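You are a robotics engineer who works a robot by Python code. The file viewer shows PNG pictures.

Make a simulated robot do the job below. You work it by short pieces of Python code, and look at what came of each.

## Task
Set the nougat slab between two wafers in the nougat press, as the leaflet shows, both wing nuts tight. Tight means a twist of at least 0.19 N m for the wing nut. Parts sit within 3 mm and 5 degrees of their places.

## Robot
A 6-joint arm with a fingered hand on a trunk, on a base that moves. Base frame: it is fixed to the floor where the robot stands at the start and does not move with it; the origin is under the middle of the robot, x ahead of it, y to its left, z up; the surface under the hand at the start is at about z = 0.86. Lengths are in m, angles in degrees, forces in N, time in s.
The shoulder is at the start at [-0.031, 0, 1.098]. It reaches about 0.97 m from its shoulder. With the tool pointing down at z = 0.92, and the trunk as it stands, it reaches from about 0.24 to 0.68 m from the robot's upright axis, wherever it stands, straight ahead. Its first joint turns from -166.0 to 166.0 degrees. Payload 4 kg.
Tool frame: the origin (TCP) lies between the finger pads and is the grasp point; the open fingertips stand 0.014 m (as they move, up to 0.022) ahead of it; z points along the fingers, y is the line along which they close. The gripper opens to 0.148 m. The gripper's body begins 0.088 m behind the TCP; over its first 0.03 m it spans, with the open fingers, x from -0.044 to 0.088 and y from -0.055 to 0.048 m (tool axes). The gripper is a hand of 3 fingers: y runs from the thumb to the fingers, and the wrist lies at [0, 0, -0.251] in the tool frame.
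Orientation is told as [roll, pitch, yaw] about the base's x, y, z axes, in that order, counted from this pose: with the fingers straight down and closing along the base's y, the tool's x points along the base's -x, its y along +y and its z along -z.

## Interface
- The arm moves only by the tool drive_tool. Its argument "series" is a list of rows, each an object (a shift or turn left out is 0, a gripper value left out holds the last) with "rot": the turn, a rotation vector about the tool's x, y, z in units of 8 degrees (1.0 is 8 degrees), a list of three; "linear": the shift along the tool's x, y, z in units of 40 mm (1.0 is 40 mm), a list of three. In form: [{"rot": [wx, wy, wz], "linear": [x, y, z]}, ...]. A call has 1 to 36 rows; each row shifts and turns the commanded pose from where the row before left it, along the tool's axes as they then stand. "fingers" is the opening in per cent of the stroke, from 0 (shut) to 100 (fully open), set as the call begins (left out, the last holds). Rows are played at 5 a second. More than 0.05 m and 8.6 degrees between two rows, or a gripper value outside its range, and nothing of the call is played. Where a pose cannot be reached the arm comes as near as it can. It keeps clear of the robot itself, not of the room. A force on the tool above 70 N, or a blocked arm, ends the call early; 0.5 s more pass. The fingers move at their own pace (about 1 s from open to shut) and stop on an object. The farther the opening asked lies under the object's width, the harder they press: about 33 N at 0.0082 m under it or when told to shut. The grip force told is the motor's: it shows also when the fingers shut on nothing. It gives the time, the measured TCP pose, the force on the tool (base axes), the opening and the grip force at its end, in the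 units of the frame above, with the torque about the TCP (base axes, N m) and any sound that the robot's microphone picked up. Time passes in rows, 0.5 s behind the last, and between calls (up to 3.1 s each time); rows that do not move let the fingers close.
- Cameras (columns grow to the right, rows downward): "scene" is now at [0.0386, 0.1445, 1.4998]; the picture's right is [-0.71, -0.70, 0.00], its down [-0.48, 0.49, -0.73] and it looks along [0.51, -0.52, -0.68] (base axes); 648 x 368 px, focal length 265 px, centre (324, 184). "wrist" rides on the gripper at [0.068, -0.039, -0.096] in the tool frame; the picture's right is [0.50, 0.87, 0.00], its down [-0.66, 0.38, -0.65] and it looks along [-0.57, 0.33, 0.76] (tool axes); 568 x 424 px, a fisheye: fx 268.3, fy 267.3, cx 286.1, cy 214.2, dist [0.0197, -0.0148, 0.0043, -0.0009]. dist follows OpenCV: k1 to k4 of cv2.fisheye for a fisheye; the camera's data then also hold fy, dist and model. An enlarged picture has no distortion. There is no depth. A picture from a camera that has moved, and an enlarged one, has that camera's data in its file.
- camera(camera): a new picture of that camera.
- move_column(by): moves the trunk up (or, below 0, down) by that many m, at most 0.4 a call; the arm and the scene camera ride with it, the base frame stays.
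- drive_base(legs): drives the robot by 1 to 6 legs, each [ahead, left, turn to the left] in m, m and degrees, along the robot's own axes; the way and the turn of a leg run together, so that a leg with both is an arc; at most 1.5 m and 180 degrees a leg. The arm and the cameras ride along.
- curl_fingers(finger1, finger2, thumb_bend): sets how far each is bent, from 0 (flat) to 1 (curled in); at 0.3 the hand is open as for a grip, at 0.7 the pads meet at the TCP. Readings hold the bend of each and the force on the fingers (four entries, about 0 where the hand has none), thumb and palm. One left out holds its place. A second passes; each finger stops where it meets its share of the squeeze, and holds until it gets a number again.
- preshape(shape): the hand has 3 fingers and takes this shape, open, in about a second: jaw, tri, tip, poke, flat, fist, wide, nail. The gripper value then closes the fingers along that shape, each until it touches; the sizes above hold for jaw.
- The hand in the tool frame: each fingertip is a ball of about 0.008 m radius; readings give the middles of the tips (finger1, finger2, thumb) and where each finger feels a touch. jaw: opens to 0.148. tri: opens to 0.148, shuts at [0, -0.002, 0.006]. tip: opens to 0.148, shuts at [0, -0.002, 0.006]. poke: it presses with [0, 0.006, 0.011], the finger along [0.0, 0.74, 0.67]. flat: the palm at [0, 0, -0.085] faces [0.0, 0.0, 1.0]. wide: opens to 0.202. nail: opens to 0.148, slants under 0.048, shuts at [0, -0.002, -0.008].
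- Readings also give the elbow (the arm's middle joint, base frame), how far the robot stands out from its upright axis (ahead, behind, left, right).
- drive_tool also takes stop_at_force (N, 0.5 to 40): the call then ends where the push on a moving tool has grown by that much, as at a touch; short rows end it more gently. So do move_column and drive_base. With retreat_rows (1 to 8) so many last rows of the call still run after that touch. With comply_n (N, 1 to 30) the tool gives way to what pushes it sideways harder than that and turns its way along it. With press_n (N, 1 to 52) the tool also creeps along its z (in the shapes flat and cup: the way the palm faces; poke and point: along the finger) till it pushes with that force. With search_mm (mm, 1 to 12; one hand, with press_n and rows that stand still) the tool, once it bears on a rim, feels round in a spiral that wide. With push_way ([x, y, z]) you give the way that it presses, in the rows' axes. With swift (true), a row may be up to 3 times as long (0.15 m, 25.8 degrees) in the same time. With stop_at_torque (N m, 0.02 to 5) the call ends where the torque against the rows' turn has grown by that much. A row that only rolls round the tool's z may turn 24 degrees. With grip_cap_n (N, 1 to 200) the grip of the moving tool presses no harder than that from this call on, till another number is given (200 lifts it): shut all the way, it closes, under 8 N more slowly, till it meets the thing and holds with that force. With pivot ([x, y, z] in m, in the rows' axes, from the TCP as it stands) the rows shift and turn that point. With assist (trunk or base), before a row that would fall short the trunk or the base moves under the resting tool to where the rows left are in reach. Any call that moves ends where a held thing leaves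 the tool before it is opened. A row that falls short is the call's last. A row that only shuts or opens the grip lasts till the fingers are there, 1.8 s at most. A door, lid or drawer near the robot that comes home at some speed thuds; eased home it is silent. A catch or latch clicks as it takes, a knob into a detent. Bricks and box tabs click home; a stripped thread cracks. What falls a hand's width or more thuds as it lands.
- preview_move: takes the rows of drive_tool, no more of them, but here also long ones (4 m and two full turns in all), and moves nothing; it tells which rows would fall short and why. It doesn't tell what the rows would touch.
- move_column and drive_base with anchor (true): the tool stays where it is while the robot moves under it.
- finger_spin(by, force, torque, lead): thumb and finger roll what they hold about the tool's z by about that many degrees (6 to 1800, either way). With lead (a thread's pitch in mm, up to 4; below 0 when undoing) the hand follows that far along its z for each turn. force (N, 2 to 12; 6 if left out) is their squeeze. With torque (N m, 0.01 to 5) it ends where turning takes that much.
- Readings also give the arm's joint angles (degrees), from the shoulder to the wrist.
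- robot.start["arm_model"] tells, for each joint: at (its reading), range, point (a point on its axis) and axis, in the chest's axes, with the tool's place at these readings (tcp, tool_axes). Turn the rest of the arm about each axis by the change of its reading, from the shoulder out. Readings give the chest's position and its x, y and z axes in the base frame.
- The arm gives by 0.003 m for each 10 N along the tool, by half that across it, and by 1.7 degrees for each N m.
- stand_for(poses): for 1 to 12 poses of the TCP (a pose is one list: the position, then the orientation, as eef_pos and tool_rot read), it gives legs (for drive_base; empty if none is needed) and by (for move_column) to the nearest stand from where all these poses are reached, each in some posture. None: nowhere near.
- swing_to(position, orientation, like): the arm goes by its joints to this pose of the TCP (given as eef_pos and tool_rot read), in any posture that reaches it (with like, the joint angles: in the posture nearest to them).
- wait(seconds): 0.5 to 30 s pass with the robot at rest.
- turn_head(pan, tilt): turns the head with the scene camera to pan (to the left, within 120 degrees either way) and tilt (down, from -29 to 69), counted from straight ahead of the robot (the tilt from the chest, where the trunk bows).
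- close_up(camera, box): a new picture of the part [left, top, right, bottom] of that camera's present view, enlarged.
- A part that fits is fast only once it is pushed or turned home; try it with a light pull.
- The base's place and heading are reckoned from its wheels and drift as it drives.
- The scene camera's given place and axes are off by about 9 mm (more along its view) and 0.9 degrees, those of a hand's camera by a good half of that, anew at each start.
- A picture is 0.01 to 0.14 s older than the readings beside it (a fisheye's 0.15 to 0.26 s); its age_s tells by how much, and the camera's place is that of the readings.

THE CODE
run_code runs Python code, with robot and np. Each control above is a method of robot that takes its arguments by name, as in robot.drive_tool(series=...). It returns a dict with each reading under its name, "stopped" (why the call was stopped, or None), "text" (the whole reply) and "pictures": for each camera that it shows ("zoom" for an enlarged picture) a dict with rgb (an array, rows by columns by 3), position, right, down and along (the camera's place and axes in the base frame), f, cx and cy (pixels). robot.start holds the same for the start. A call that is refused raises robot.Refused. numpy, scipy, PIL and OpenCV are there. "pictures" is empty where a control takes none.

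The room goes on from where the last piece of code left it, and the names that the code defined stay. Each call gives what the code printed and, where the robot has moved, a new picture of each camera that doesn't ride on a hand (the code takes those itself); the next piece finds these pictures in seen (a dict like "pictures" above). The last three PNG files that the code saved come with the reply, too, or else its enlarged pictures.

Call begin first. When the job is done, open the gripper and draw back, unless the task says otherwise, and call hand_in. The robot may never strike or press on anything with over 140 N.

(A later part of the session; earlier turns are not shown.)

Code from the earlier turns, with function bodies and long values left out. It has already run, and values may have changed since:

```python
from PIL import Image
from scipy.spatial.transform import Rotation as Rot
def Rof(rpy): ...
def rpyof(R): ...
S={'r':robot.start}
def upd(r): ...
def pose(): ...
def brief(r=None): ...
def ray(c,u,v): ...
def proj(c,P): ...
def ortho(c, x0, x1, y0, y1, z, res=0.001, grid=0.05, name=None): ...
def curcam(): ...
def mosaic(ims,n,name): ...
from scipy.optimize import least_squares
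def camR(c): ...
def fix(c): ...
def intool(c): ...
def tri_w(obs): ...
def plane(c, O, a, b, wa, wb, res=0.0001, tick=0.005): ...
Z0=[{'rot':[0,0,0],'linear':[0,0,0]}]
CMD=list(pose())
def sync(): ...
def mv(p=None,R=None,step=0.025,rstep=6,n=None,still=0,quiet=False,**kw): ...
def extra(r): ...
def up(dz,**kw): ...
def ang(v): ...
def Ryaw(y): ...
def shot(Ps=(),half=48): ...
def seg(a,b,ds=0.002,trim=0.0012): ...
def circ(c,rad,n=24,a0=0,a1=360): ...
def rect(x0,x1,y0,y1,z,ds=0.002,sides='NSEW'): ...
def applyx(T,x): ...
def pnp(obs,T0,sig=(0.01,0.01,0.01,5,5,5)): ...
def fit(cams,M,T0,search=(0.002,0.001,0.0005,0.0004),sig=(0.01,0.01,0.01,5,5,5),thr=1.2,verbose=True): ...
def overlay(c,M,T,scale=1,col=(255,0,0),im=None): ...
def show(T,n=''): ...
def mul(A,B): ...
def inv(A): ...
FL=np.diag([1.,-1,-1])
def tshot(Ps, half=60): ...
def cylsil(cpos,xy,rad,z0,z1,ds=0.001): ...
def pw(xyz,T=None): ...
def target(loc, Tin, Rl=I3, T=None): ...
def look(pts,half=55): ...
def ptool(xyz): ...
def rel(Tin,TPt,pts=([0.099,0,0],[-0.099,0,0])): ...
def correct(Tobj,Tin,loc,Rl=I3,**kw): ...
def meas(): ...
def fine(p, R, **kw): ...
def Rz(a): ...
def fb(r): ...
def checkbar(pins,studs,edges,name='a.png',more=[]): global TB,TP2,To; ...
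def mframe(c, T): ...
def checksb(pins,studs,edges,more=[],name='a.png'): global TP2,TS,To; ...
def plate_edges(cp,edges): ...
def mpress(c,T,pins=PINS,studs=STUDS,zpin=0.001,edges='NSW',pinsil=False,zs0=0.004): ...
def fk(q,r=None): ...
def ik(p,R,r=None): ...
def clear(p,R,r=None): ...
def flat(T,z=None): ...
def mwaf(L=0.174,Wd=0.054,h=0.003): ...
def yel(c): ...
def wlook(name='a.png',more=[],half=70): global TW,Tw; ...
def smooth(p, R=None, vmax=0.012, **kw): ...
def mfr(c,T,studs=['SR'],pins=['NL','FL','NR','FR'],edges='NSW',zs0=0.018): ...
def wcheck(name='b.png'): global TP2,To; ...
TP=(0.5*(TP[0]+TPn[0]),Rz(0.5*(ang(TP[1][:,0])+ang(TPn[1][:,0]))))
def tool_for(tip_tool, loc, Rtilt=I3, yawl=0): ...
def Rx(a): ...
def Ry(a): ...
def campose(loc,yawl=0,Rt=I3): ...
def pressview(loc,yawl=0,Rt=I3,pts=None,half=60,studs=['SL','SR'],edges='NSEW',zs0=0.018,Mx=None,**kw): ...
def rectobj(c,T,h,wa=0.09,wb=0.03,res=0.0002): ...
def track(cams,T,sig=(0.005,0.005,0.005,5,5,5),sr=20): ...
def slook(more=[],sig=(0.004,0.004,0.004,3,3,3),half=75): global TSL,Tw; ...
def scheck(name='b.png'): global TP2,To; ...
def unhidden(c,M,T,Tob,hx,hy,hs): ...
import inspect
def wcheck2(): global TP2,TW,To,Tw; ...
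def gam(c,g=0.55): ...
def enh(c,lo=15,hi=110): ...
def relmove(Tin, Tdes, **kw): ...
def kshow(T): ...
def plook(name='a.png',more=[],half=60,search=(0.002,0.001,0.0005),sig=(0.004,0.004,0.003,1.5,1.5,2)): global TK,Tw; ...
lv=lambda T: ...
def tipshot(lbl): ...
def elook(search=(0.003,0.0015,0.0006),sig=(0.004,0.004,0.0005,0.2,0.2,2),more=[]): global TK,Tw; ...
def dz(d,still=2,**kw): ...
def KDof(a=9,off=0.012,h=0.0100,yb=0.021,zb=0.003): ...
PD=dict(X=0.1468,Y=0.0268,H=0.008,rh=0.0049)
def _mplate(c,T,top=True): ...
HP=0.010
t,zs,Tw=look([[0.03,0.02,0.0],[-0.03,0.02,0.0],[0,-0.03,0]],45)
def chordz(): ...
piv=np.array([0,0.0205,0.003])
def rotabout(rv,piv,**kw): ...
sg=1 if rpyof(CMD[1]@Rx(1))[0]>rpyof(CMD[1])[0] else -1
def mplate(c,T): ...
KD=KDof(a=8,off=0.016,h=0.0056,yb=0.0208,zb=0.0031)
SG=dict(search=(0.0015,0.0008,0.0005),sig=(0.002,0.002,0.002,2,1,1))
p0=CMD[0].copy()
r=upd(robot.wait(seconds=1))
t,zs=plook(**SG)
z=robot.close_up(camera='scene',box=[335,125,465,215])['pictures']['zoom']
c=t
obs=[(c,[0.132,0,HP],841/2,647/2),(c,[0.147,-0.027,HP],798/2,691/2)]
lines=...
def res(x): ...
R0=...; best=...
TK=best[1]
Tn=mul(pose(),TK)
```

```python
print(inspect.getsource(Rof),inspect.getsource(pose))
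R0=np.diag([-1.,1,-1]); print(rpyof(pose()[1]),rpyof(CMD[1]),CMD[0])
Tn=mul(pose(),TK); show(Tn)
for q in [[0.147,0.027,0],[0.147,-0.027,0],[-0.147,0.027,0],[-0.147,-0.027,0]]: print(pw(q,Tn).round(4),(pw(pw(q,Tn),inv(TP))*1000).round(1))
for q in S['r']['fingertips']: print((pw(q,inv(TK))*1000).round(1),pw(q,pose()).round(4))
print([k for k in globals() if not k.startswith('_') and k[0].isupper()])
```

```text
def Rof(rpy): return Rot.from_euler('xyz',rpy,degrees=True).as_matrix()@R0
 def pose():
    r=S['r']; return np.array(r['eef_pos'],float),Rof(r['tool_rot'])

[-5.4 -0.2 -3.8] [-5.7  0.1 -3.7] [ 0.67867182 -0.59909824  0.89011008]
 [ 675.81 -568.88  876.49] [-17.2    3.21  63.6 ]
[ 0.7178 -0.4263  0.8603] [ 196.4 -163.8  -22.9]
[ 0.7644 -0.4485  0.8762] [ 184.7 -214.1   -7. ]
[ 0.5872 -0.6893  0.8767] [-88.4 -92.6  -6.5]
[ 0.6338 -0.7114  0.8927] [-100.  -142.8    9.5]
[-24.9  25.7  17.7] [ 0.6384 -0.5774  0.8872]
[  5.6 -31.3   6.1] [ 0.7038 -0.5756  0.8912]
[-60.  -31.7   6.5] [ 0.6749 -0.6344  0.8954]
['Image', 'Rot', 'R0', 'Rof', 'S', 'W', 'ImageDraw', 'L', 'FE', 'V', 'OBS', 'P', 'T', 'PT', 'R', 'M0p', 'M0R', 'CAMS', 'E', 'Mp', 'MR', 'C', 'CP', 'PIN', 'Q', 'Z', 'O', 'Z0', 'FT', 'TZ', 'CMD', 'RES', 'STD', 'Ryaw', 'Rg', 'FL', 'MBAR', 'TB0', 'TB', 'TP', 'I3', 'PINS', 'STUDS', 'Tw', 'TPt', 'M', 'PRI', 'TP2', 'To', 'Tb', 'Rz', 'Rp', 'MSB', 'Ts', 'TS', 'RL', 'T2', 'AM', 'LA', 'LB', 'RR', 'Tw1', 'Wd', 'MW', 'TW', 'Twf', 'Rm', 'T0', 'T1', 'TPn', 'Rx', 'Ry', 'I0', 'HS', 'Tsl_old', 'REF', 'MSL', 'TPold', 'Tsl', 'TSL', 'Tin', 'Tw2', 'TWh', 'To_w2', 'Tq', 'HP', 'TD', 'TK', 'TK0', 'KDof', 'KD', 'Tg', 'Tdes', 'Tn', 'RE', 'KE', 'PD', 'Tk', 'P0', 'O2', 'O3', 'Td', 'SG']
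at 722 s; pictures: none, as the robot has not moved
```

```python
Rl=Rot.from_euler('xyz',[-8,0,63.6],degrees=True).as_matrix()
cn=np.array([0.147,0.027,0]); pc=pw(cn,Tn); pc[2]=0.8610
Tl=(pc-Rl@cn,Rl); Tg=mul(Tl,inv(TK)); print(Tg[0],rpyof(Tg[1]),'wrist',pw([0,0,-0.251],Tg),'palm',pw([0,0,-0.12],Tg))
for q in S['r']['fingertips']: print(pw(q,Tg).round(4))
pm,Rm=pose(); pa,Ra=CMD[0].copy(),CMD[1].copy()
rv=Rot.from_matrix(Tg[1]@Rm.T).as_rotvec()
for s_ in np.linspace(0.2,1,5):
    r=mv(pa+(Tg[0]-pm)*s_,Rot.from_rotvec(rv*s_).as_matrix()@Ra,step=0.002,rstep=1,still=2,quiet=True); print(r['eef_pos'],r['mean force'],r['finger forces'],r.get('touch'),r['stopped'])
    if r['stopped'] or r['mean force'][2]>12: break
Image.fromarray(overlay(gam(intool(dict(curcam(),tcp=pose())),0.8),_mplate(t,TK),TK,2)).save('a.png')
```

```text
[ 0.67933903 -0.60129338  0.87141076] [ 1.10350693  7.06127496 -3.66843026] wrist [ 0.70981643 -0.60809125  1.12046079] palm [ 0.6939099  -0.60454336  0.9904785 ]
[ 0.6403 -0.5798  0.8787]
[ 0.7058 -0.5783  0.8751]
[ 0.6769 -0.6372  0.8756]
[0.6787, -0.6007, 0.8847] [0.13, 0.13, 0.04] [26.4, 9.4, 0.1, 0.0, 15.9, 0.0] [[0.0364, 0.0176, 0.0078], [-0.0268, 0.0214, -0.0027], [0.0036, -0.0338, -0.0001]] None
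[0.6787, -0.6011, 0.8822] [0.09, -0.36, -0.14] [29.5, 10.7, 0.0, 0.0, 16.0, 0.1] [[0.0361, 0.017, 0.0066], [-0.0256, 0.0206, -0.0034], [0.0042, -0.0346, 0.0004]] None
[0.6798, -0.6007, 0.8781] [-0.09, 0.11, -0.47] [30.0, 11.6, 0.1, 0.1, 16.1, 0.0] [[0.0371, 0.0163, 0.0065], [-0.0259, 0.0202, -0.0025], [0.0038, -0.0343, 0.0014]] None
[0.679, -0.6026, 0.8751] [0.01, -0.35, 0.15] [29.2, 12.5, 0.0, 0.0, 15.8, 0.0] [[0.0371, 0.0167, 0.0074], [-0.0264, 0.0195, -0.0023], [0.0035, -0.0341, 0.001]] None
[0.6802, -0.6007, 0.8721] [-0.21, -0.25, 0.28] [28.6, 14.4, 0.0, 0.0, 16.3, 0.1] [[0.0372, 0.0174, 0.0069], [-0.0258, 0.0202, -0.003], [0.0043, -0.0331, 0.0003]] None
at 729 s; pictures: scene, a.png
```

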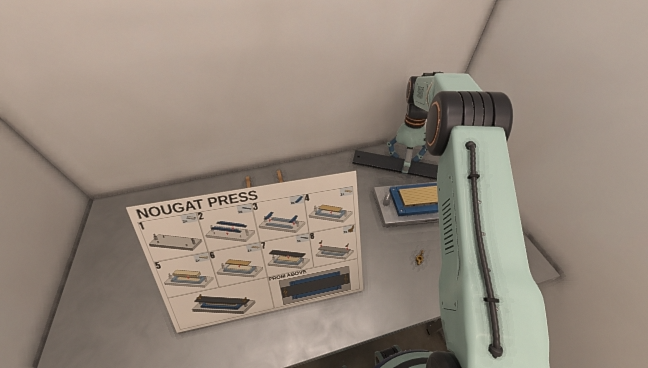

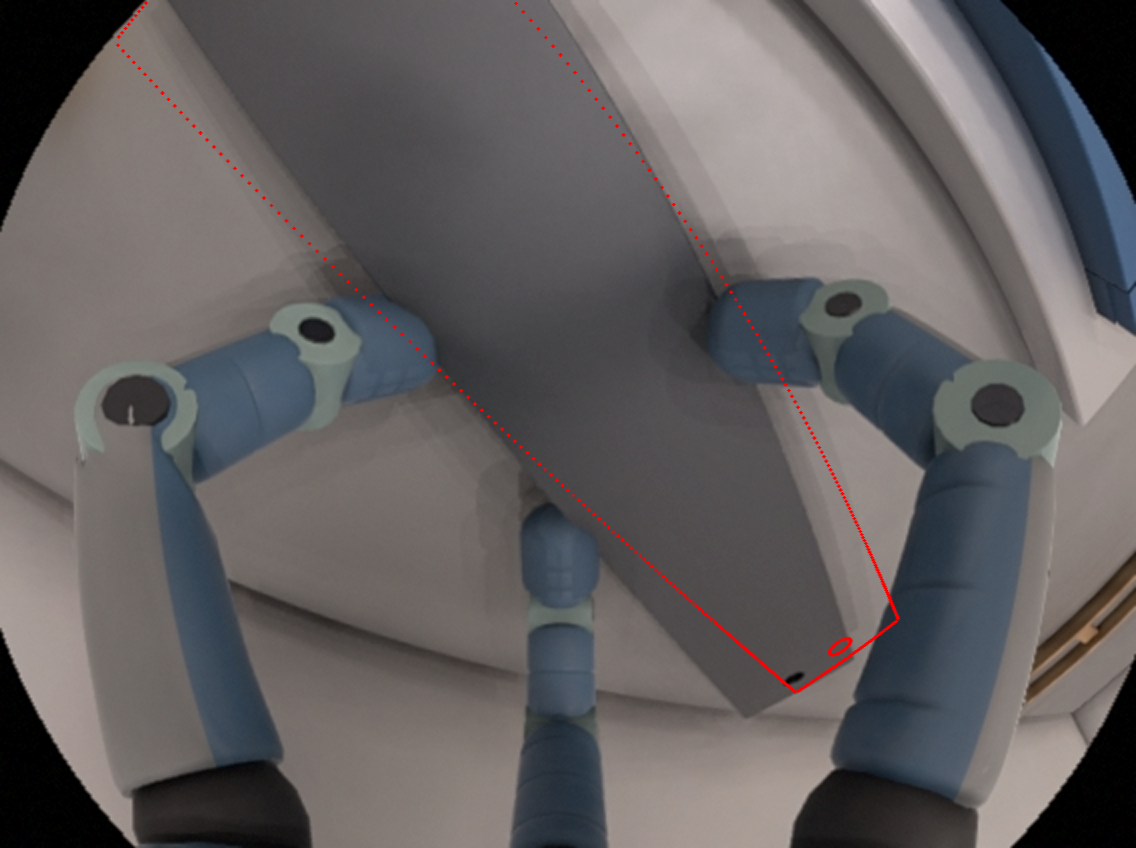

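```python
r=mv(CMD[0]+[0.004,0,0],Rz(22)@CMD[1],rstep=1.5,still=2); fb(r)
z=robot.close_up(camera='scene',box=[335,125,465,215])['pictures']['zoom']; Image.fromarray(z['rgb']).resize((1296,736)).save('c.png')
Image.fromarray(overlay(gam(intool(dict(curcam(),tcp=pose())),0.8),_mplate(t,TK),TK,2)).save('a.png')
```

```text
t 732.4 pos [0.6855, -0.6018, 0.8724] rot [0.2, 7.4, 18.3] F [-0.6, 0.7, -0.3] T [-0.26, 0.05, -0.08] w 0.0563 ff 0.1 stop None
   err [ 1.4 -0.6 -1.9] [-0.6  -0.14 -0.09] {'mean force': [-0.45, 0.12, 0.02], 'touch': [[0.037, 0.0174, 0.0061], [-0.026, 0.02, -0.0034], [0.0047, -0.0324, -0.0002]]}
[0.53, 0.59, 0.48] [[0.037, 0.0207, -0.0017], [-0.0286, 0.0165, -0.0062], [0.0006, -0.0367, -0.0007]] [28.5, 15.8, 0.0, 0.1, 15.0, 0.0] [[0.037, 0.0174, 0.0061], [-0.026, 0.02, -0.0034], [0.0047, -0.0324, -0.0002]]
at 732 s; pictures: scene, c.png, a.png
```

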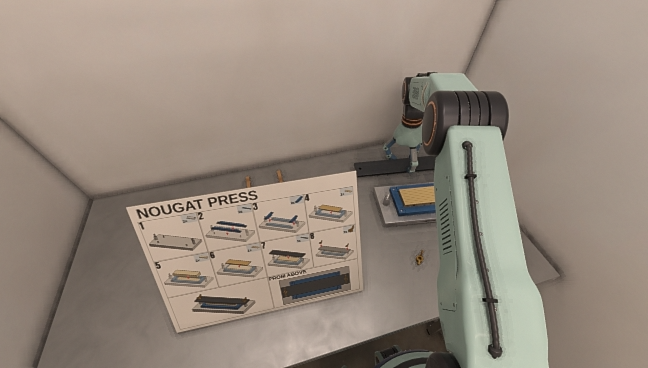

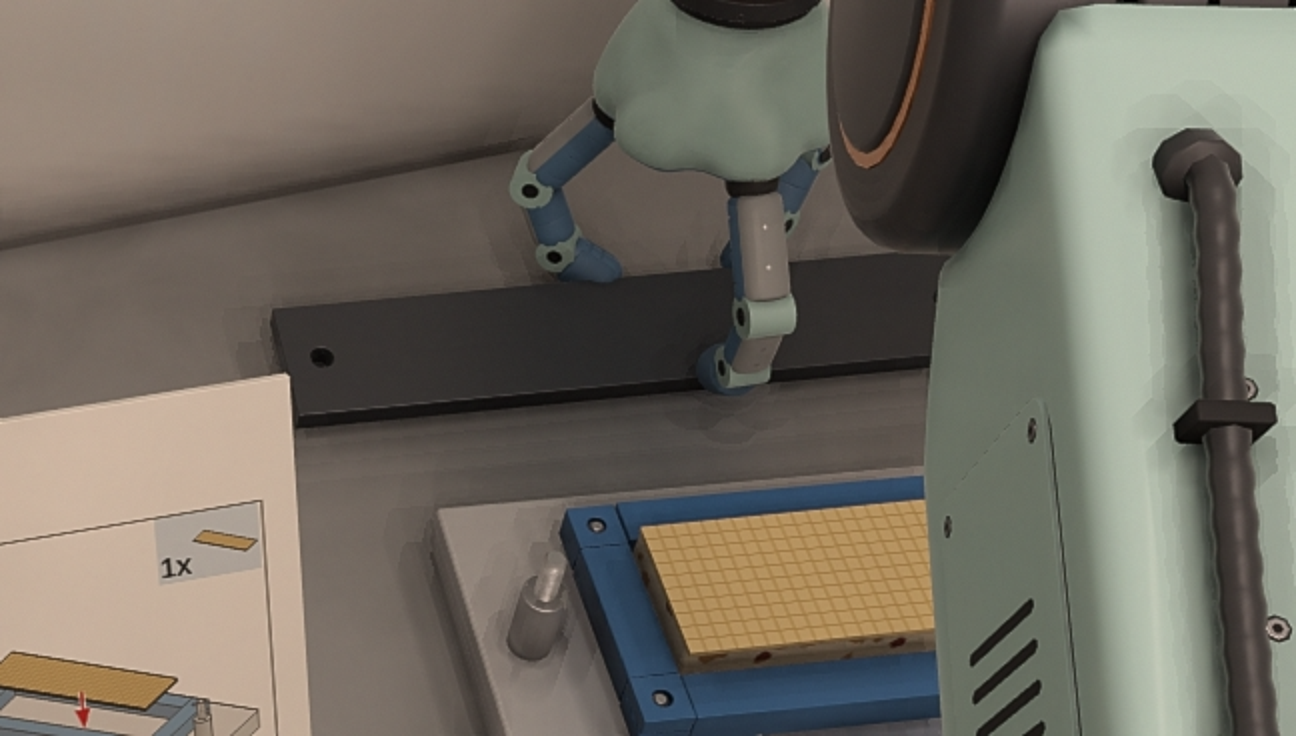

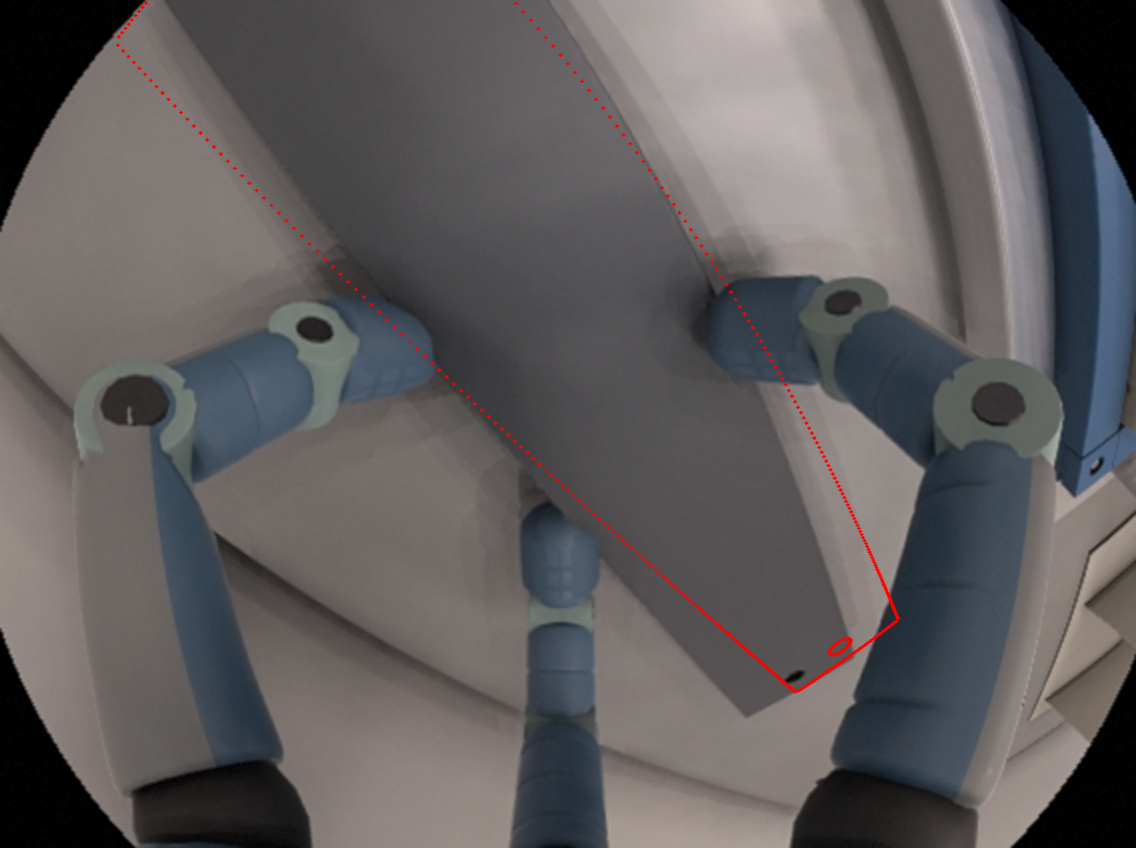

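```python
r=upd(robot.drive_tool(series=[{'linear':(CMD[1].T@[0,0,0.0015]/0.04).tolist()}]*5+Z0*4,fingers=58)); fb(r); brief(r); print(r['text'][-300:]); sync()
up(0.05,step=0.01)
mv([0.69,-0.50,1.0],[0,0,-100],still=3)
f1,z1=shot([[0.71,-0.43,0.87],[0.68,-0.56,0.87],[0.655,-0.69,0.87]],55)
a=ortho(f1,0.56,0.82,-0.80,-0.36,0.8708,res=0.0004,grid=0.02,name='a.png')
```

```text
[0.47, 0.37, 0.47] [[0.044, 0.0248, 0.0057], [-0.0601, 0.0352, 0.0063], [0.0002, -0.0511, 0.0061]] [0.0, 3.4, 0.1, 0.1, 0.0, 0.0] [None, [-0.0659, 0.0332, 0.0145], None]
t 734.8 pos [0.6863, -0.6014, 0.8811] rot [1.0, 6.6, 18.5] F [0.1, 0.2, 2.8] T [0.16, -0.14, 0.03] w 0.0944 ff 0.1 stop None
, -40.0]
trunk travel left (down, up): [-0.271, 0.046]
robot x, y, heading: [0.132, -0.3101, 0.1]
stands out: [0.638, 0.281, 0.354, 0.379]
chest position: [0.0765, -0.3076, 1.1245]
chest axes: [[0.9905, 0.0063, -0.1373], [-0.0063, 1.0, -0.0001], [0.1373, 0.001, 0.9905]]
head pan, tilt: [-19.9, 50.0]
t 737.1 pos [0.6845, -0.6008, 0.9292] rot [0.6, 7.3, 18.5] F [0.7, -0.2, 0.2] T [-0.01, -0.01, 0.0] w 0.0861 ff 0.0 stop None
   err [-1.8  0.6 -1.9] [-0.6   0.54  0.05] {}
t 741.8 pos [0.6886, -0.5002, 0.9974] rot [-0.4, -0.7, -100.0] F [0.6, 0.5, 0.2] T [0.0, 0.0, 0.01] w 0.0861 ff 0.0 stop None
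   err [-1.4 -0.2 -2.6] [-0.62  0.52 -0.  ] {'mean force': [0.03, 0.27, -0.11]}
at 742 s; pictures: scene, a.png
```

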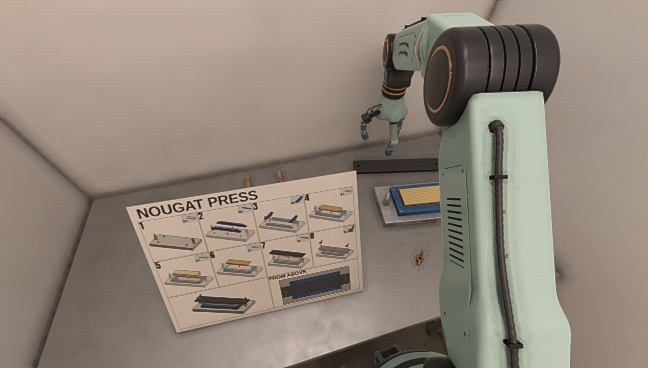

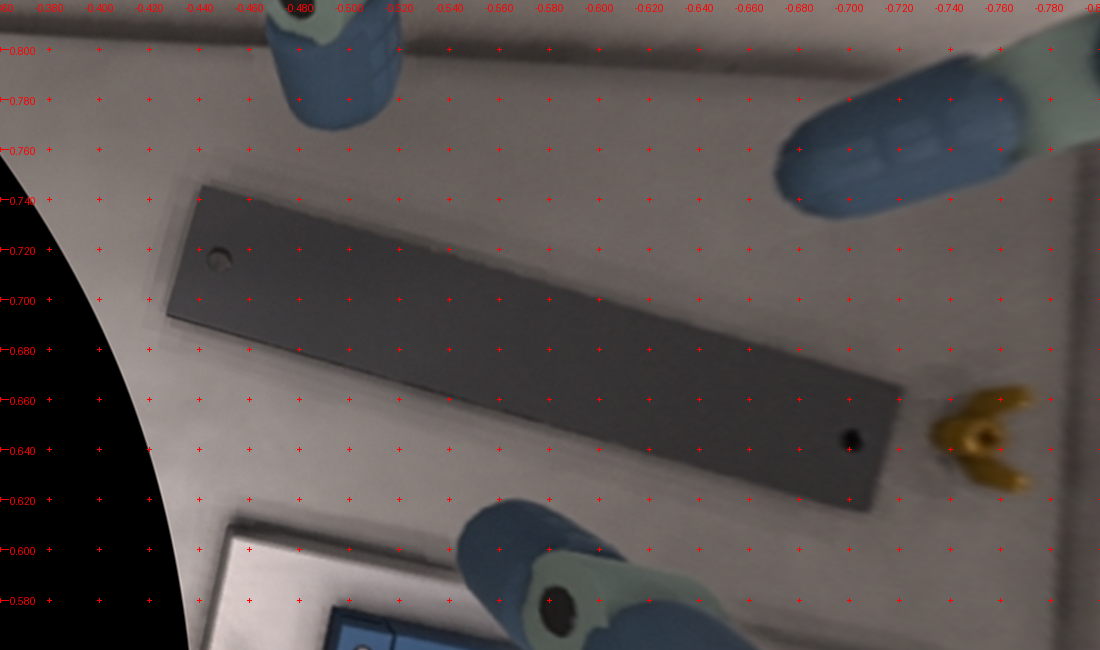

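```python
hl=np.array([0.7162,-0.448,0.869]); hr=np.array([0.6435,-0.701,0.869]); ex=hl-hr
TD=(np.r_[((hl+hr)/2)[:2],0.8608],Rz(np.degrees(np.arctan2(ex[1],ex[0]))))
TD=fit([gam(z) for z in z1 if z],_mplate(f1,TD),TD,search=(0.0015,0.0008,0.0004),sig=(0.003,0.003,0.0002,0.05,0.05,1)); show(TD)
flat=lambda T:(np.r_[T[0][:2],0.8608],Rz(np.degrees(np.arctan2(T[1][1,0],T[1][0,0]))))
TD=flat(TD)
# take the rotation offset out of my copy of the command
CMD[1]=pose()[1]
r=upd(robot.drive_tool(series=Z0*3,fingers=56)); fb(r)
KD=(np.array([0,-0.0123,0.0152]),FL.copy())
def mplate(c,T):
    M=_mplate(c,T); return M[(M[:,0]<0.10)]
def plook(name='a.png',more=[],half=65,search=(0.002,0.001,0.0005),sig=(0.004,0.004,0.003,1.5,1.5,2)):
    global TK,Tw
    t,zs,Tw=look([pw(q,TK) for q in [[0.072,-0.012,HP],[0.035,0.018,HP],[-0.06,0.0,HP],[-0.128,0,HP]]]+more,half)
    M=mplate(t,TK)
    TK=fit([gam(c) for c in zs[:4]+[t]],M,TK,search=search,sig=sig,thr=3); kshow(TK)
    Image.fromarray(overlay(gam(t,0.8),M,TK,2)).save(name); mosaic([overlay(gam(z,0.7),M,TK) for z in zs],3,'b.png'); return t,zs
Td=mul(TD,inv(KD)); print(Td[0],rpyof(Td[1]))
mv(Td[0]+[0,0,0.025],Td[1],step=0.015,still=3)
TK=mul(inv(pose()),TD); t,zs=plook(sig=(0.004,0.004,0.001,0.2,0.2,2))
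TD=flat(mul(pose(),TK)); Td=mul(TD,inv(KD)); fine(Td[0]+[0,0,0.011],Td[1],step=0.005,still=3)
TK=mul(inv(pose()),TD); t,zs=plook(sig=(0.004,0.004,0.001,0.2,0.2,2))
```

```text
fit n 446 of 458 median res 0.24 inl 0.97 dx mm [ 1.18 -0.27  0.63] deg [ 0.14 -0.05  0.15]
 [ 681.03 -574.77  861.43] [-1.000e-02 -1.500e-01  7.412e+01]
[0.48, 0.48, 0.48] [[0.0423, 0.025, 0.0062], [-0.0431, 0.0241, 0.006], [-0.0005, -0.049, 0.0059]] [0.1, 0.1, 0.0, 0.0, 0.0, 0.0] None
[ 0.69285671 -0.57813326  0.876     ] [   0.            0.         -105.88248267]
t 745.2 pos [0.6925, -0.5772, 0.8974] rot [0.2, -0.1, -105.9] F [0.7, 1.1, -0.4] T [-0.01, 0.01, 0.0] w 0.0822 ff 0.2 stop None
   err [-0.4  0.9 -3.6] [-0.15 -0.16 -0.02] {'mean force': [0.27, -0.1, 0.12]}
fit n 744 of 329 median res 0.27 inl 0.95 dx mm [ 0.09 -0.77  0.73] deg [-0.15  0.19 -0.02]
plate vs wanted (plate axes): mm [ -0.65   0.3  -22.09] deg [ 0.05 -0.29  0.03]
t 746.5 pos [0.6923, -0.5783, 0.8871] rot [0.2, -0.1, -105.9] F [0.1, 0.3, -0.4] T [-0.01, 0.0, -0.01] w 0.0822 ff 0.0 stop None
   err [-0.   0.3 -3. ] [-0.35 -0.26 -0.08] {'mean force': [-0.16, -0.11, -0.12]}
fit n 725 of 329 median res 0.24 inl 0.94 dx mm [-0.53  0.71  1.05] deg [-0.15  0.2   0.03]
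plate vs wanted (plate axes): mm [ -0.08  -0.34 -12.11] deg [ 0.05 -0.3   0.01]
at 747 s; pictures: scene, a.png, b.png
```

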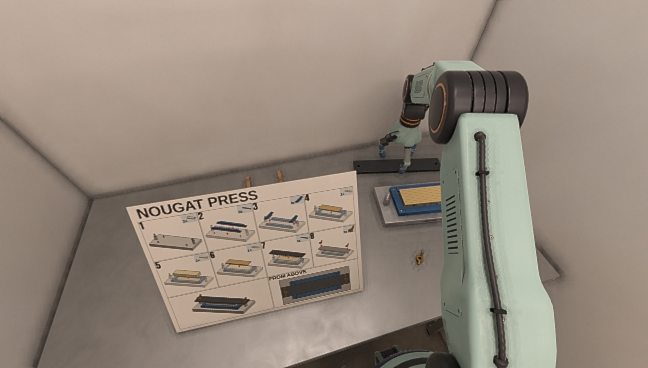

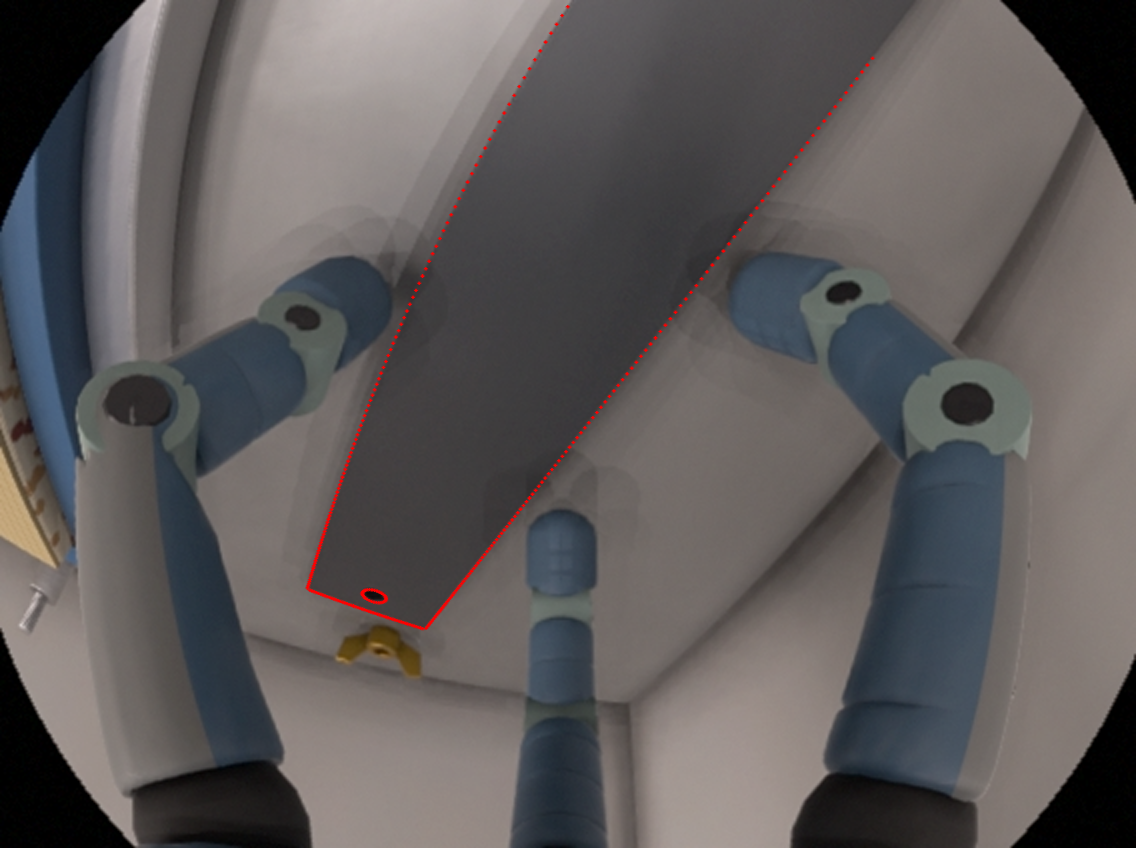

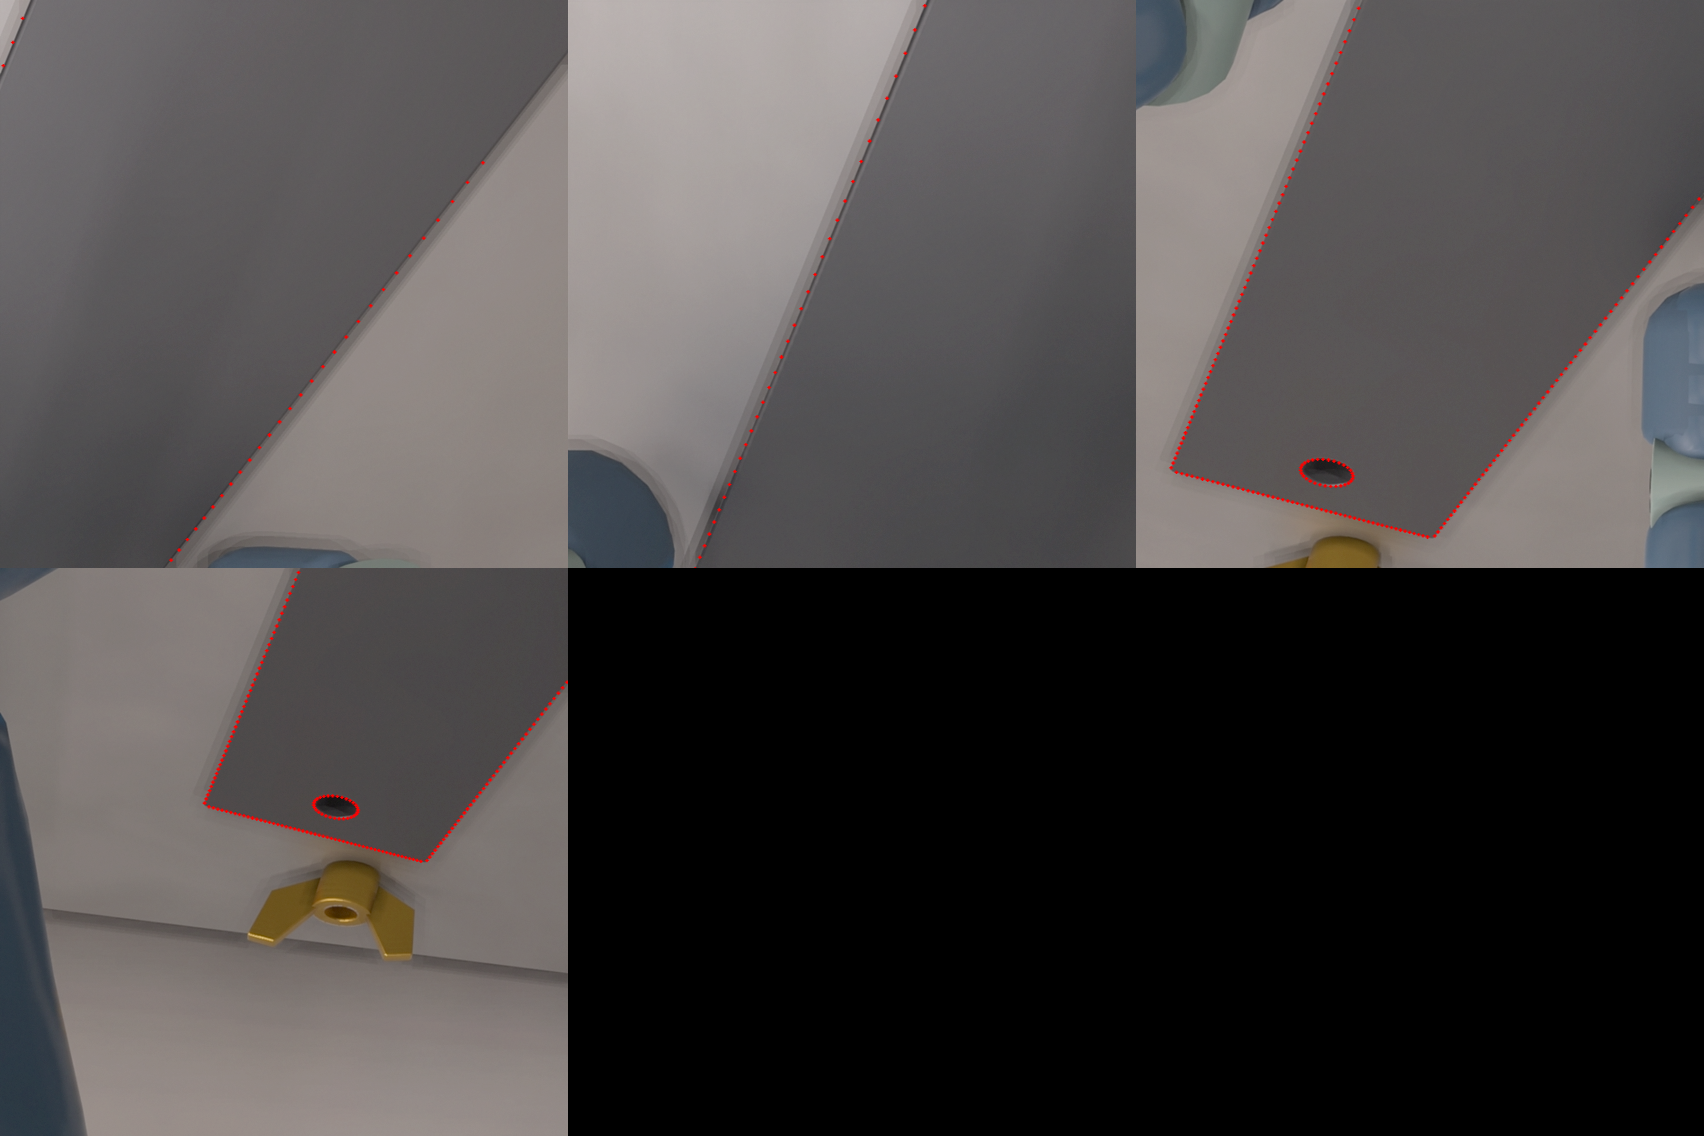

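```python
r=dz(-0.005); r=dz(-0.004)
for k in range(12):
    r=dz(-0.001)
    if r['mean force'][2]>9: break
rows=[{'linear':[0,0,0.001/0.04]}]*5+Z0*6
r=upd(robot.drive_tool(series=rows,fingers=35,grip_cap_n=10)); CMD[0]=CMD[0]+CMD[1]@[0,0,0.005]; fb(r); brief(r); print(r.get('mean force'))
r=upd(robot.wait(seconds=2)); fb(r); brief(r); print(r.get('mean force'))
TK=mul(inv(pose()),TD); t,zs=plook(search=(0.005,0.003,0.001,0.0005),sig=(0.004,0.006,0.003,3,1,2))
def intips():
    r=S['r']; 
    for q,c_ in zip(r['fingertips'],r.get('touch') or [None]*3): print('   ball',(pw(q,inv(TK))*1000).round(1),'touch',None if c_ is None else (pw(c_,inv(TK))*1000).round(1))
intips(); show(mul(pose(),TK))
```

```text
[0.6917, -0.5776, 0.881] [-0.09, -0.21, -0.01] [0.0, 0.0, 0.0, 0.0, 0.0, 0.0] [[0.0425, 0.0248, 0.0062], [-0.0431, 0.0241, 0.006], [-0.0005, -0.049, 0.0059]] None 
[0.6916, -0.5778, 0.878] [-0.11, 0.1, -0.26] [0.0, 0.1, 0.0, 0.1, 0.1, 0.0] [[0.0425, 0.0248, 0.0062], [-0.0431, 0.0241, 0.006], [-0.0005, -0.049, 0.0059]] None 
[0.6922, -0.5784, 0.878] [-0.11, 0.24, -0.02] [0.0, 0.0, 0.1, 0.0, 0.1, 0.0] [[0.0425, 0.0248, 0.0062], [-0.0431, 0.0241, 0.006], [-0.0005, -0.049, 0.0059]] None 
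[0.6916, -0.5777, 0.8756] [-0.01, 0.02, -0.16] [0.1, 0.0, 0.0, 0.0, 0.0, 0.1] [[0.0425, 0.0248, 0.0062], [-0.0431, 0.0241, 0.006], [-0.0005, -0.049, 0.0059]] None 
[0.691, -0.5782, 0.8756] [-0.08, 0.17, 1.16] [0.7, 0.1, 0.1, 0.0, 0.0, 0.0] [[0.0425, 0.0248, 0.0062], [-0.0431, 0.0241, 0.006], [-0.0005, -0.049, 0.0059]] [[0.0442, 0.0234, 0.015], None, None] 
[0.691, -0.5782, 0.8755] [0.13, 0.68, 2.34] [1.4, 1.0, 0.0, 0.0, 0.0, 0.1] [[0.0425, 0.0248, 0.0062], [-0.0431, 0.0241, 0.006], [-0.0005, -0.049, 0.0059]] [[0.0439, 0.0237, 0.0154], [-0.0438, 0.0251, 0.0151], None] 
[0.6909, -0.5785, 0.8753] [-0.18, -0.23, 4.18] [2.5, 1.8, 0.1, 0.0, 0.0, 0.1] [[0.0425, 0.0248, 0.0062], [-0.0433, 0.0248, 0.0057], [-0.0005, -0.049, 0.0059]] [[0.0447, 0.0236, 0.0152], [-0.0437, 0.0246, 0.0147], None] 
[0.6917, -0.5783, 0.875] [-0.6, 0.38, 6.6] [3.7, 2.1, 0.1, 0.0, 0.4, 0.0] [[0.0425, 0.0248, 0.0062], [-0.0429, 0.024, 0.0061], [-0.0005, -0.049, 0.0059]] [[0.045, 0.0247, 0.0156], [-0.044, 0.0239, 0.0152], [0.0009, -0.0537, 0.0145]] 
[0.6916, -0.5784, 0.8753] [-1.04, -0.04, 9.19] [4.9, 4.3, 0.0, 0.0, 0.1, 0.0] [[0.0425, 0.0248, 0.0062], [-0.0429, 0.024, 0.0061], [-0.0005, -0.049, 0.0059]] [[0.0448, 0.0243, 0.0154], [-0.0454, 0.0238, 0.0153], None] 
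[0.58, 0.58, 0.44] [[0.0257, 0.021, -0.0014], [-0.0264, 0.0193, -0.0027], [0.0, -0.043, 0.0023]] [6.8, 6.9, 0.0, 0.0, 21.4, 0.0] [[0.0262, 0.0145, -0.0004], [-0.026, 0.0158, 0.0001], [-0.0009, -0.0427, 0.006]]
t 755.4 pos [0.6915, -0.5773, 0.8697] rot [-0.4, -0.2, -105.8] F [-1.8, 0.2, 11.7] T [0.12, 0.32, 0.03] w 0.0602 ff 9.9 stop None
[-1.13, 0.39, 11.14]
[0.58, 0.59, 0.44] [[0.0257, 0.021, -0.0014], [-0.0264, 0.0193, -0.0027], [0.0, -0.043, 0.0023]] [6.7, 6.8, 0.0, 0.0, 21.5, 0.1] [[0.0258, 0.0159, 0.0005], [-0.0262, 0.0148, 0.0011], [-0.0002, -0.0422, 0.007]]
t 757.4 pos [0.6915, -0.5773, 0.8697] rot [-0.4, -0.2, -105.8] F [-0.2, 0.5, 11.0] T [0.07, 0.34, -0.01] w 0.0602 ff 10.4 stop None
[-1.26, 0.45, 11.18]
fit n 678 of 329 median res 0.3 inl 0.94 dx mm [-0.23  0.17  0.86] deg [0.29 0.14 0.04]
plate vs wanted (plate axes): mm [-0.52 -0.99  5.36] deg [-0.11 -0.34 -0.11]
   ball [ 26.3 -32.3  11. ] touch [ 26.4 -27.2   9.1]
   ball [-25.8 -30.7  12.6] touch [-25.6 -26.2   8.8]
   ball [ 0.5 31.7  7.6] touch [ 0.3 30.9  2.9]
 [ 680.4  -574.73  859.94] [ 0.29 -0.14 74.09]
at 757 s; pictures: scene, a.png, b.png
```

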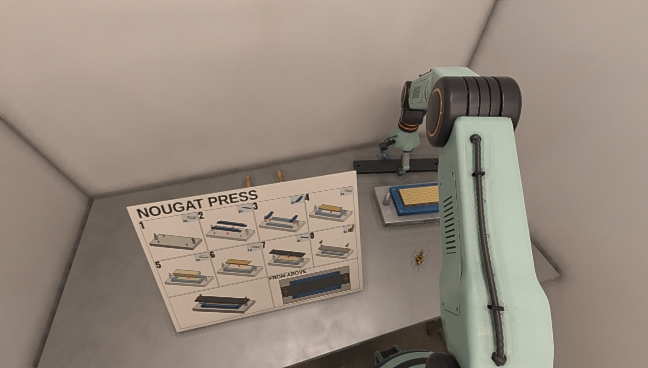

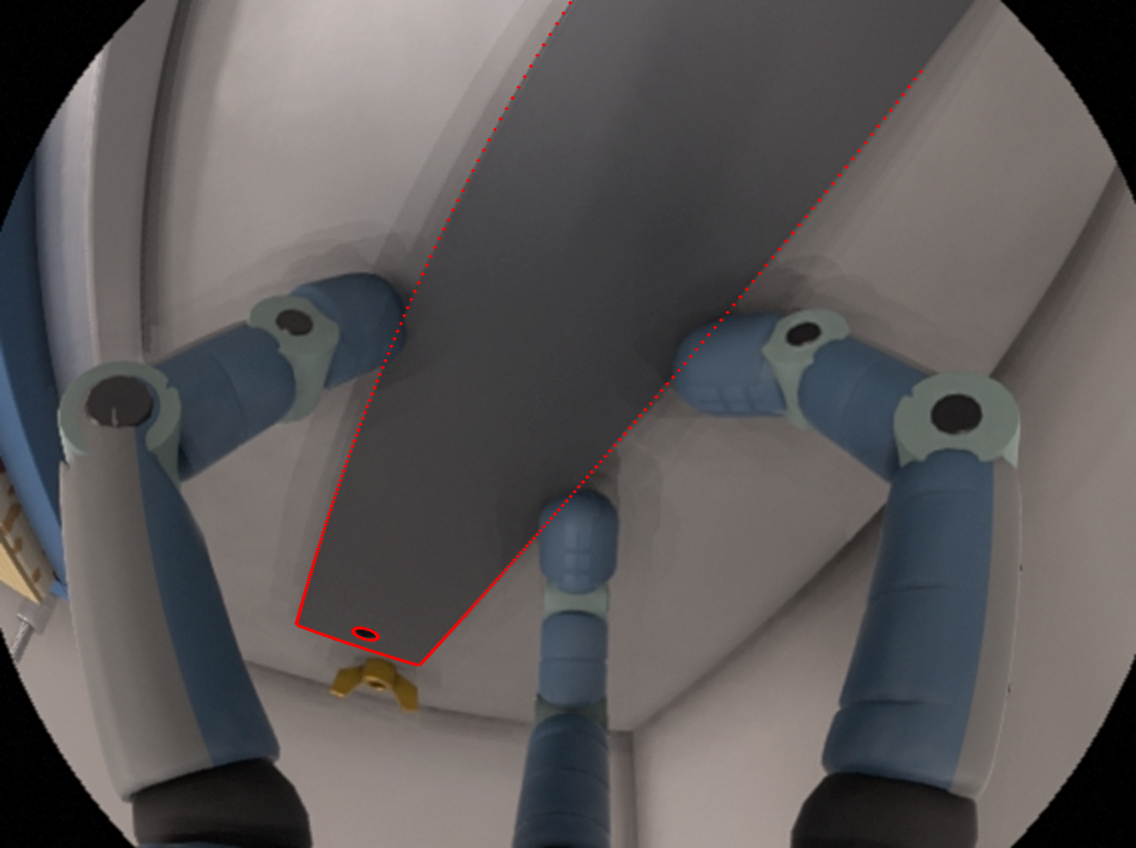

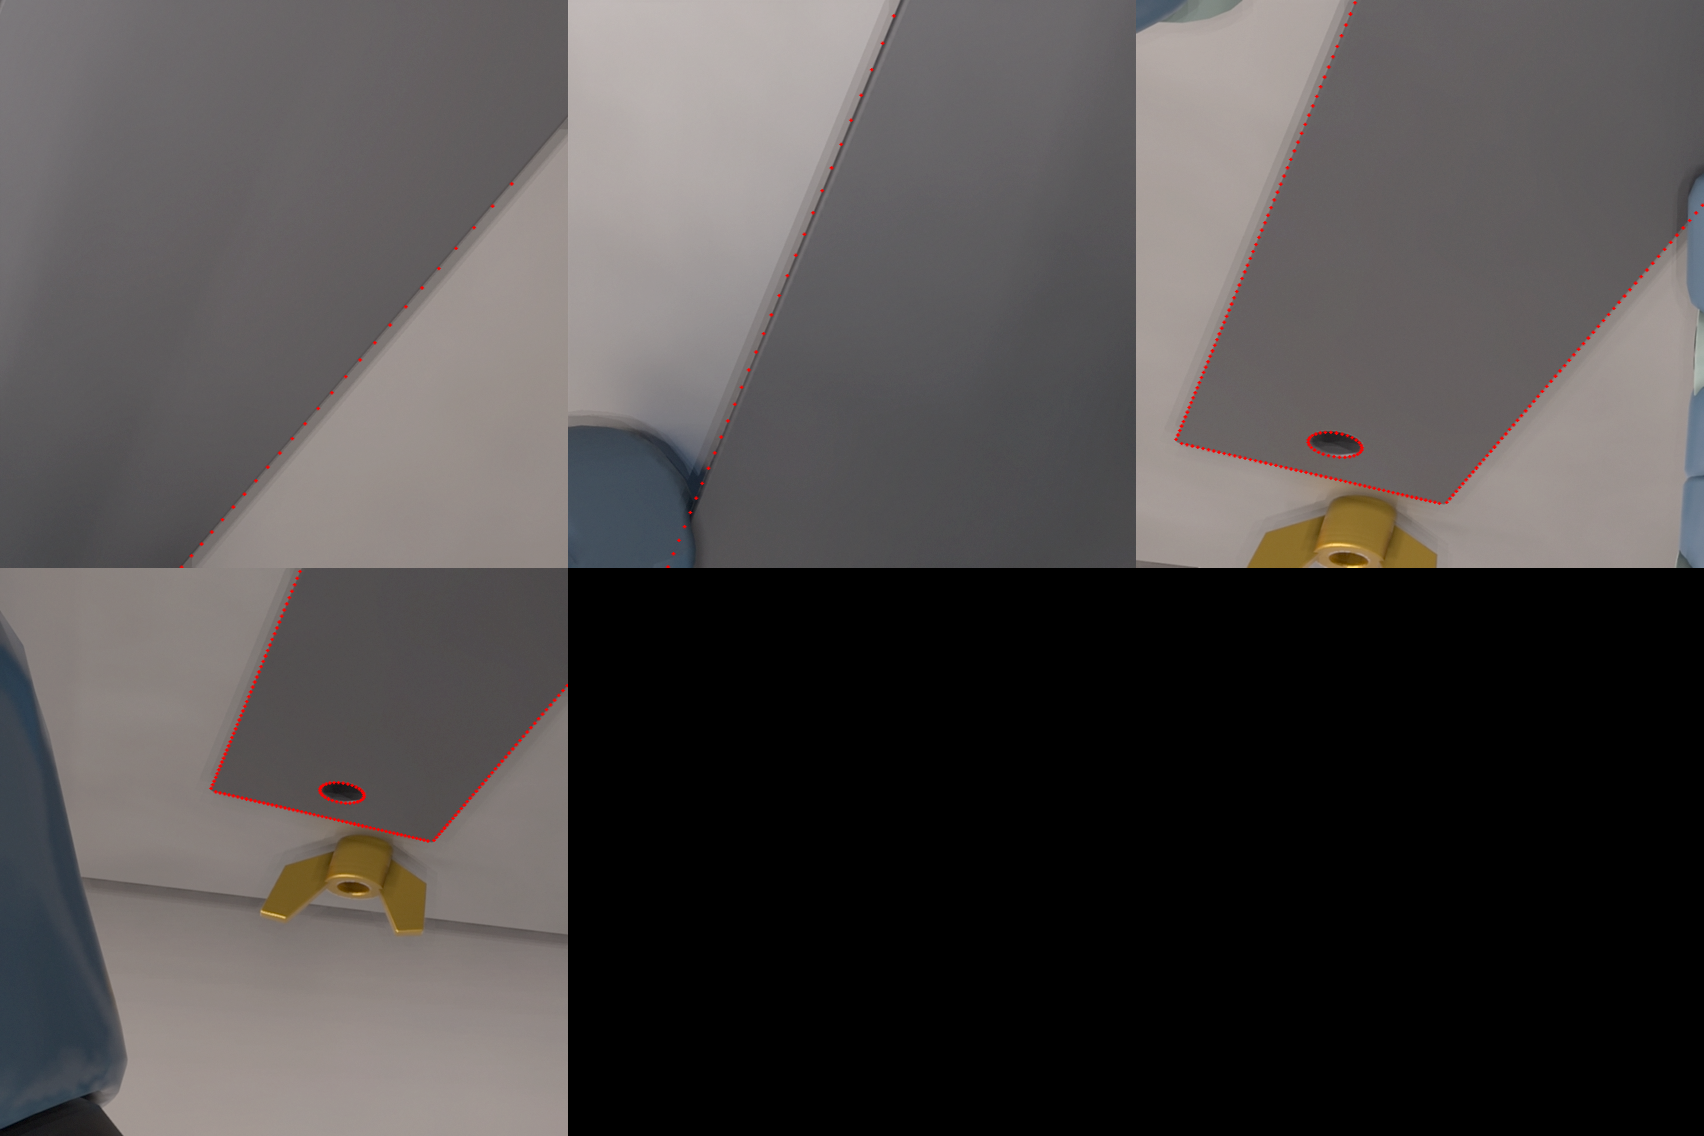

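```python
def rotrow(rv,piv,n=3,dzt=0,still=2,**kw):
    rv=np.array(rv,float)
    r=upd(robot.drive_tool(series=[{'rot':(rv/n/8).tolist(),'linear':[0,0,dzt/n/0.04]}]*n+Z0*still,pivot=list(map(float,piv)),**kw))
    Rn=CMD[1]@Rot.from_rotvec(rv,degrees=True).as_matrix(); CMD[:]=[CMD[0]+CMD[1]@np.array(piv)-Rn@np.array(piv)+CMD[1]@[0,0,dzt],Rn]
    print(r['eef_pos'],r['tool_rot'],r.get('mean force'),r['torque'],r['finger forces'],r['fingertips'],r.get('touch'),r['stopped'] or ''); return r
for k in range(4):
    r=rotrow([1.5,0,0],[0,-0.043,0.008])
    print('   ball heights',[round((pw(q,pose())[2]-0.8605)*1000,1) for q in r['fingertips']])
    if r['mean force'][2]>25: break
TK=mul(inv(pose()),TD); t,zs=plook(search=(0.005,0.003,0.001,0.0005),sig=(0.004,0.006,0.003,3,1,2)); intips(); show(mul(pose(),TK))
```

```text
[0.6935, -0.5782, 0.8692] [-1.7, 0.1, -105.8] [-2.03, -0.66, 11.23] [0.05, 0.22, 0.02] [7.1, 7.1, 0.2, 0.1, 21.3, 0.0] [[0.0255, 0.019, -0.0021], [-0.0264, 0.0193, -0.0027], [0.0, -0.043, 0.0023]] [[0.0257, 0.0153, -0.001], [-0.0258, 0.0155, -0.0007], [0.0002, -0.0422, 0.0053]] 
   ball heights [np.float64(10.3), np.float64(10.8), np.float64(7.7)]
[0.6916, -0.5777, 0.8686] [-3.3, 0.1, -105.8] [0.15, -0.46, 11.46] [0.07, 0.25, 0.01] [7.5, 7.6, 0.0, 0.1, 22.6, 0.0] [[0.0252, 0.02, -0.0027], [-0.0247, 0.0199, -0.0033], [0.0, -0.043, 0.0023]] [[0.025, 0.0148, -0.0004], [-0.0253, 0.015, -0.0009], [0.0003, -0.0423, 0.005]] 
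   ball heights [np.float64(9.7), np.float64(10.2), np.float64(8.3)]
[0.6914, -0.5773, 0.8682] [-4.5, 0.0, -105.9] [-0.98, -0.29, 10.69] [-0.04, 0.1, 0.0] [7.2, 8.3, 0.0, 0.0, 21.6, 0.1] [[0.0242, 0.02, -0.0025], [-0.0237, 0.0203, -0.0028], [0.0, -0.0449, 0.0015]] [[0.0239, 0.014, -0.0002], [-0.0243, 0.0149, 0.0013], [-0.0004, -0.0415, 0.0034]] 
   ball heights [np.float64(8.6), np.float64(8.9), np.float64(9.7)]
[0.6926, -0.5787, 0.8671] [-5.5, 0.1, -105.9] [-2.08, -0.1, 12.44] [-0.1, -0.3, 0.01] [12.7, 13.4, 0.0, 0.0, 15.9, 0.0] [[0.0237, 0.0192, -0.0035], [-0.0238, 0.019, -0.003], [-0.0001, -0.0454, 0.0016]] [[0.0223, 0.017, 0.0031], [-0.0218, 0.0175, 0.0023], [0.0001, -0.0407, 0.0021]] 
   ball heights [np.float64(8.3), np.float64(7.7), np.float64(9.4)]
fit n 678 of 329 median res 0.21 inl 0.94 dx mm [-1.14 -0.42  0.21] deg [0.5  0.33 0.1 ]
plate vs wanted (plate axes): mm [-0.45  0.43  7.47] deg [-5.   -0.23 -0.08]
   ball [ 24.2 -32.7   8.3] touch [ 22.8 -30.    1.9]
   ball [-23.3 -32.6   8. ] touch [-21.3 -30.6   2.9]
   ball [ 0.3 32.   9. ] touch [ 0.5 27.4  8. ]
 [ 679.58 -575.44  860.62] [ 0.5  -0.32 74.  ]
at 762 s; pictures: scene, a.png, b.png
```

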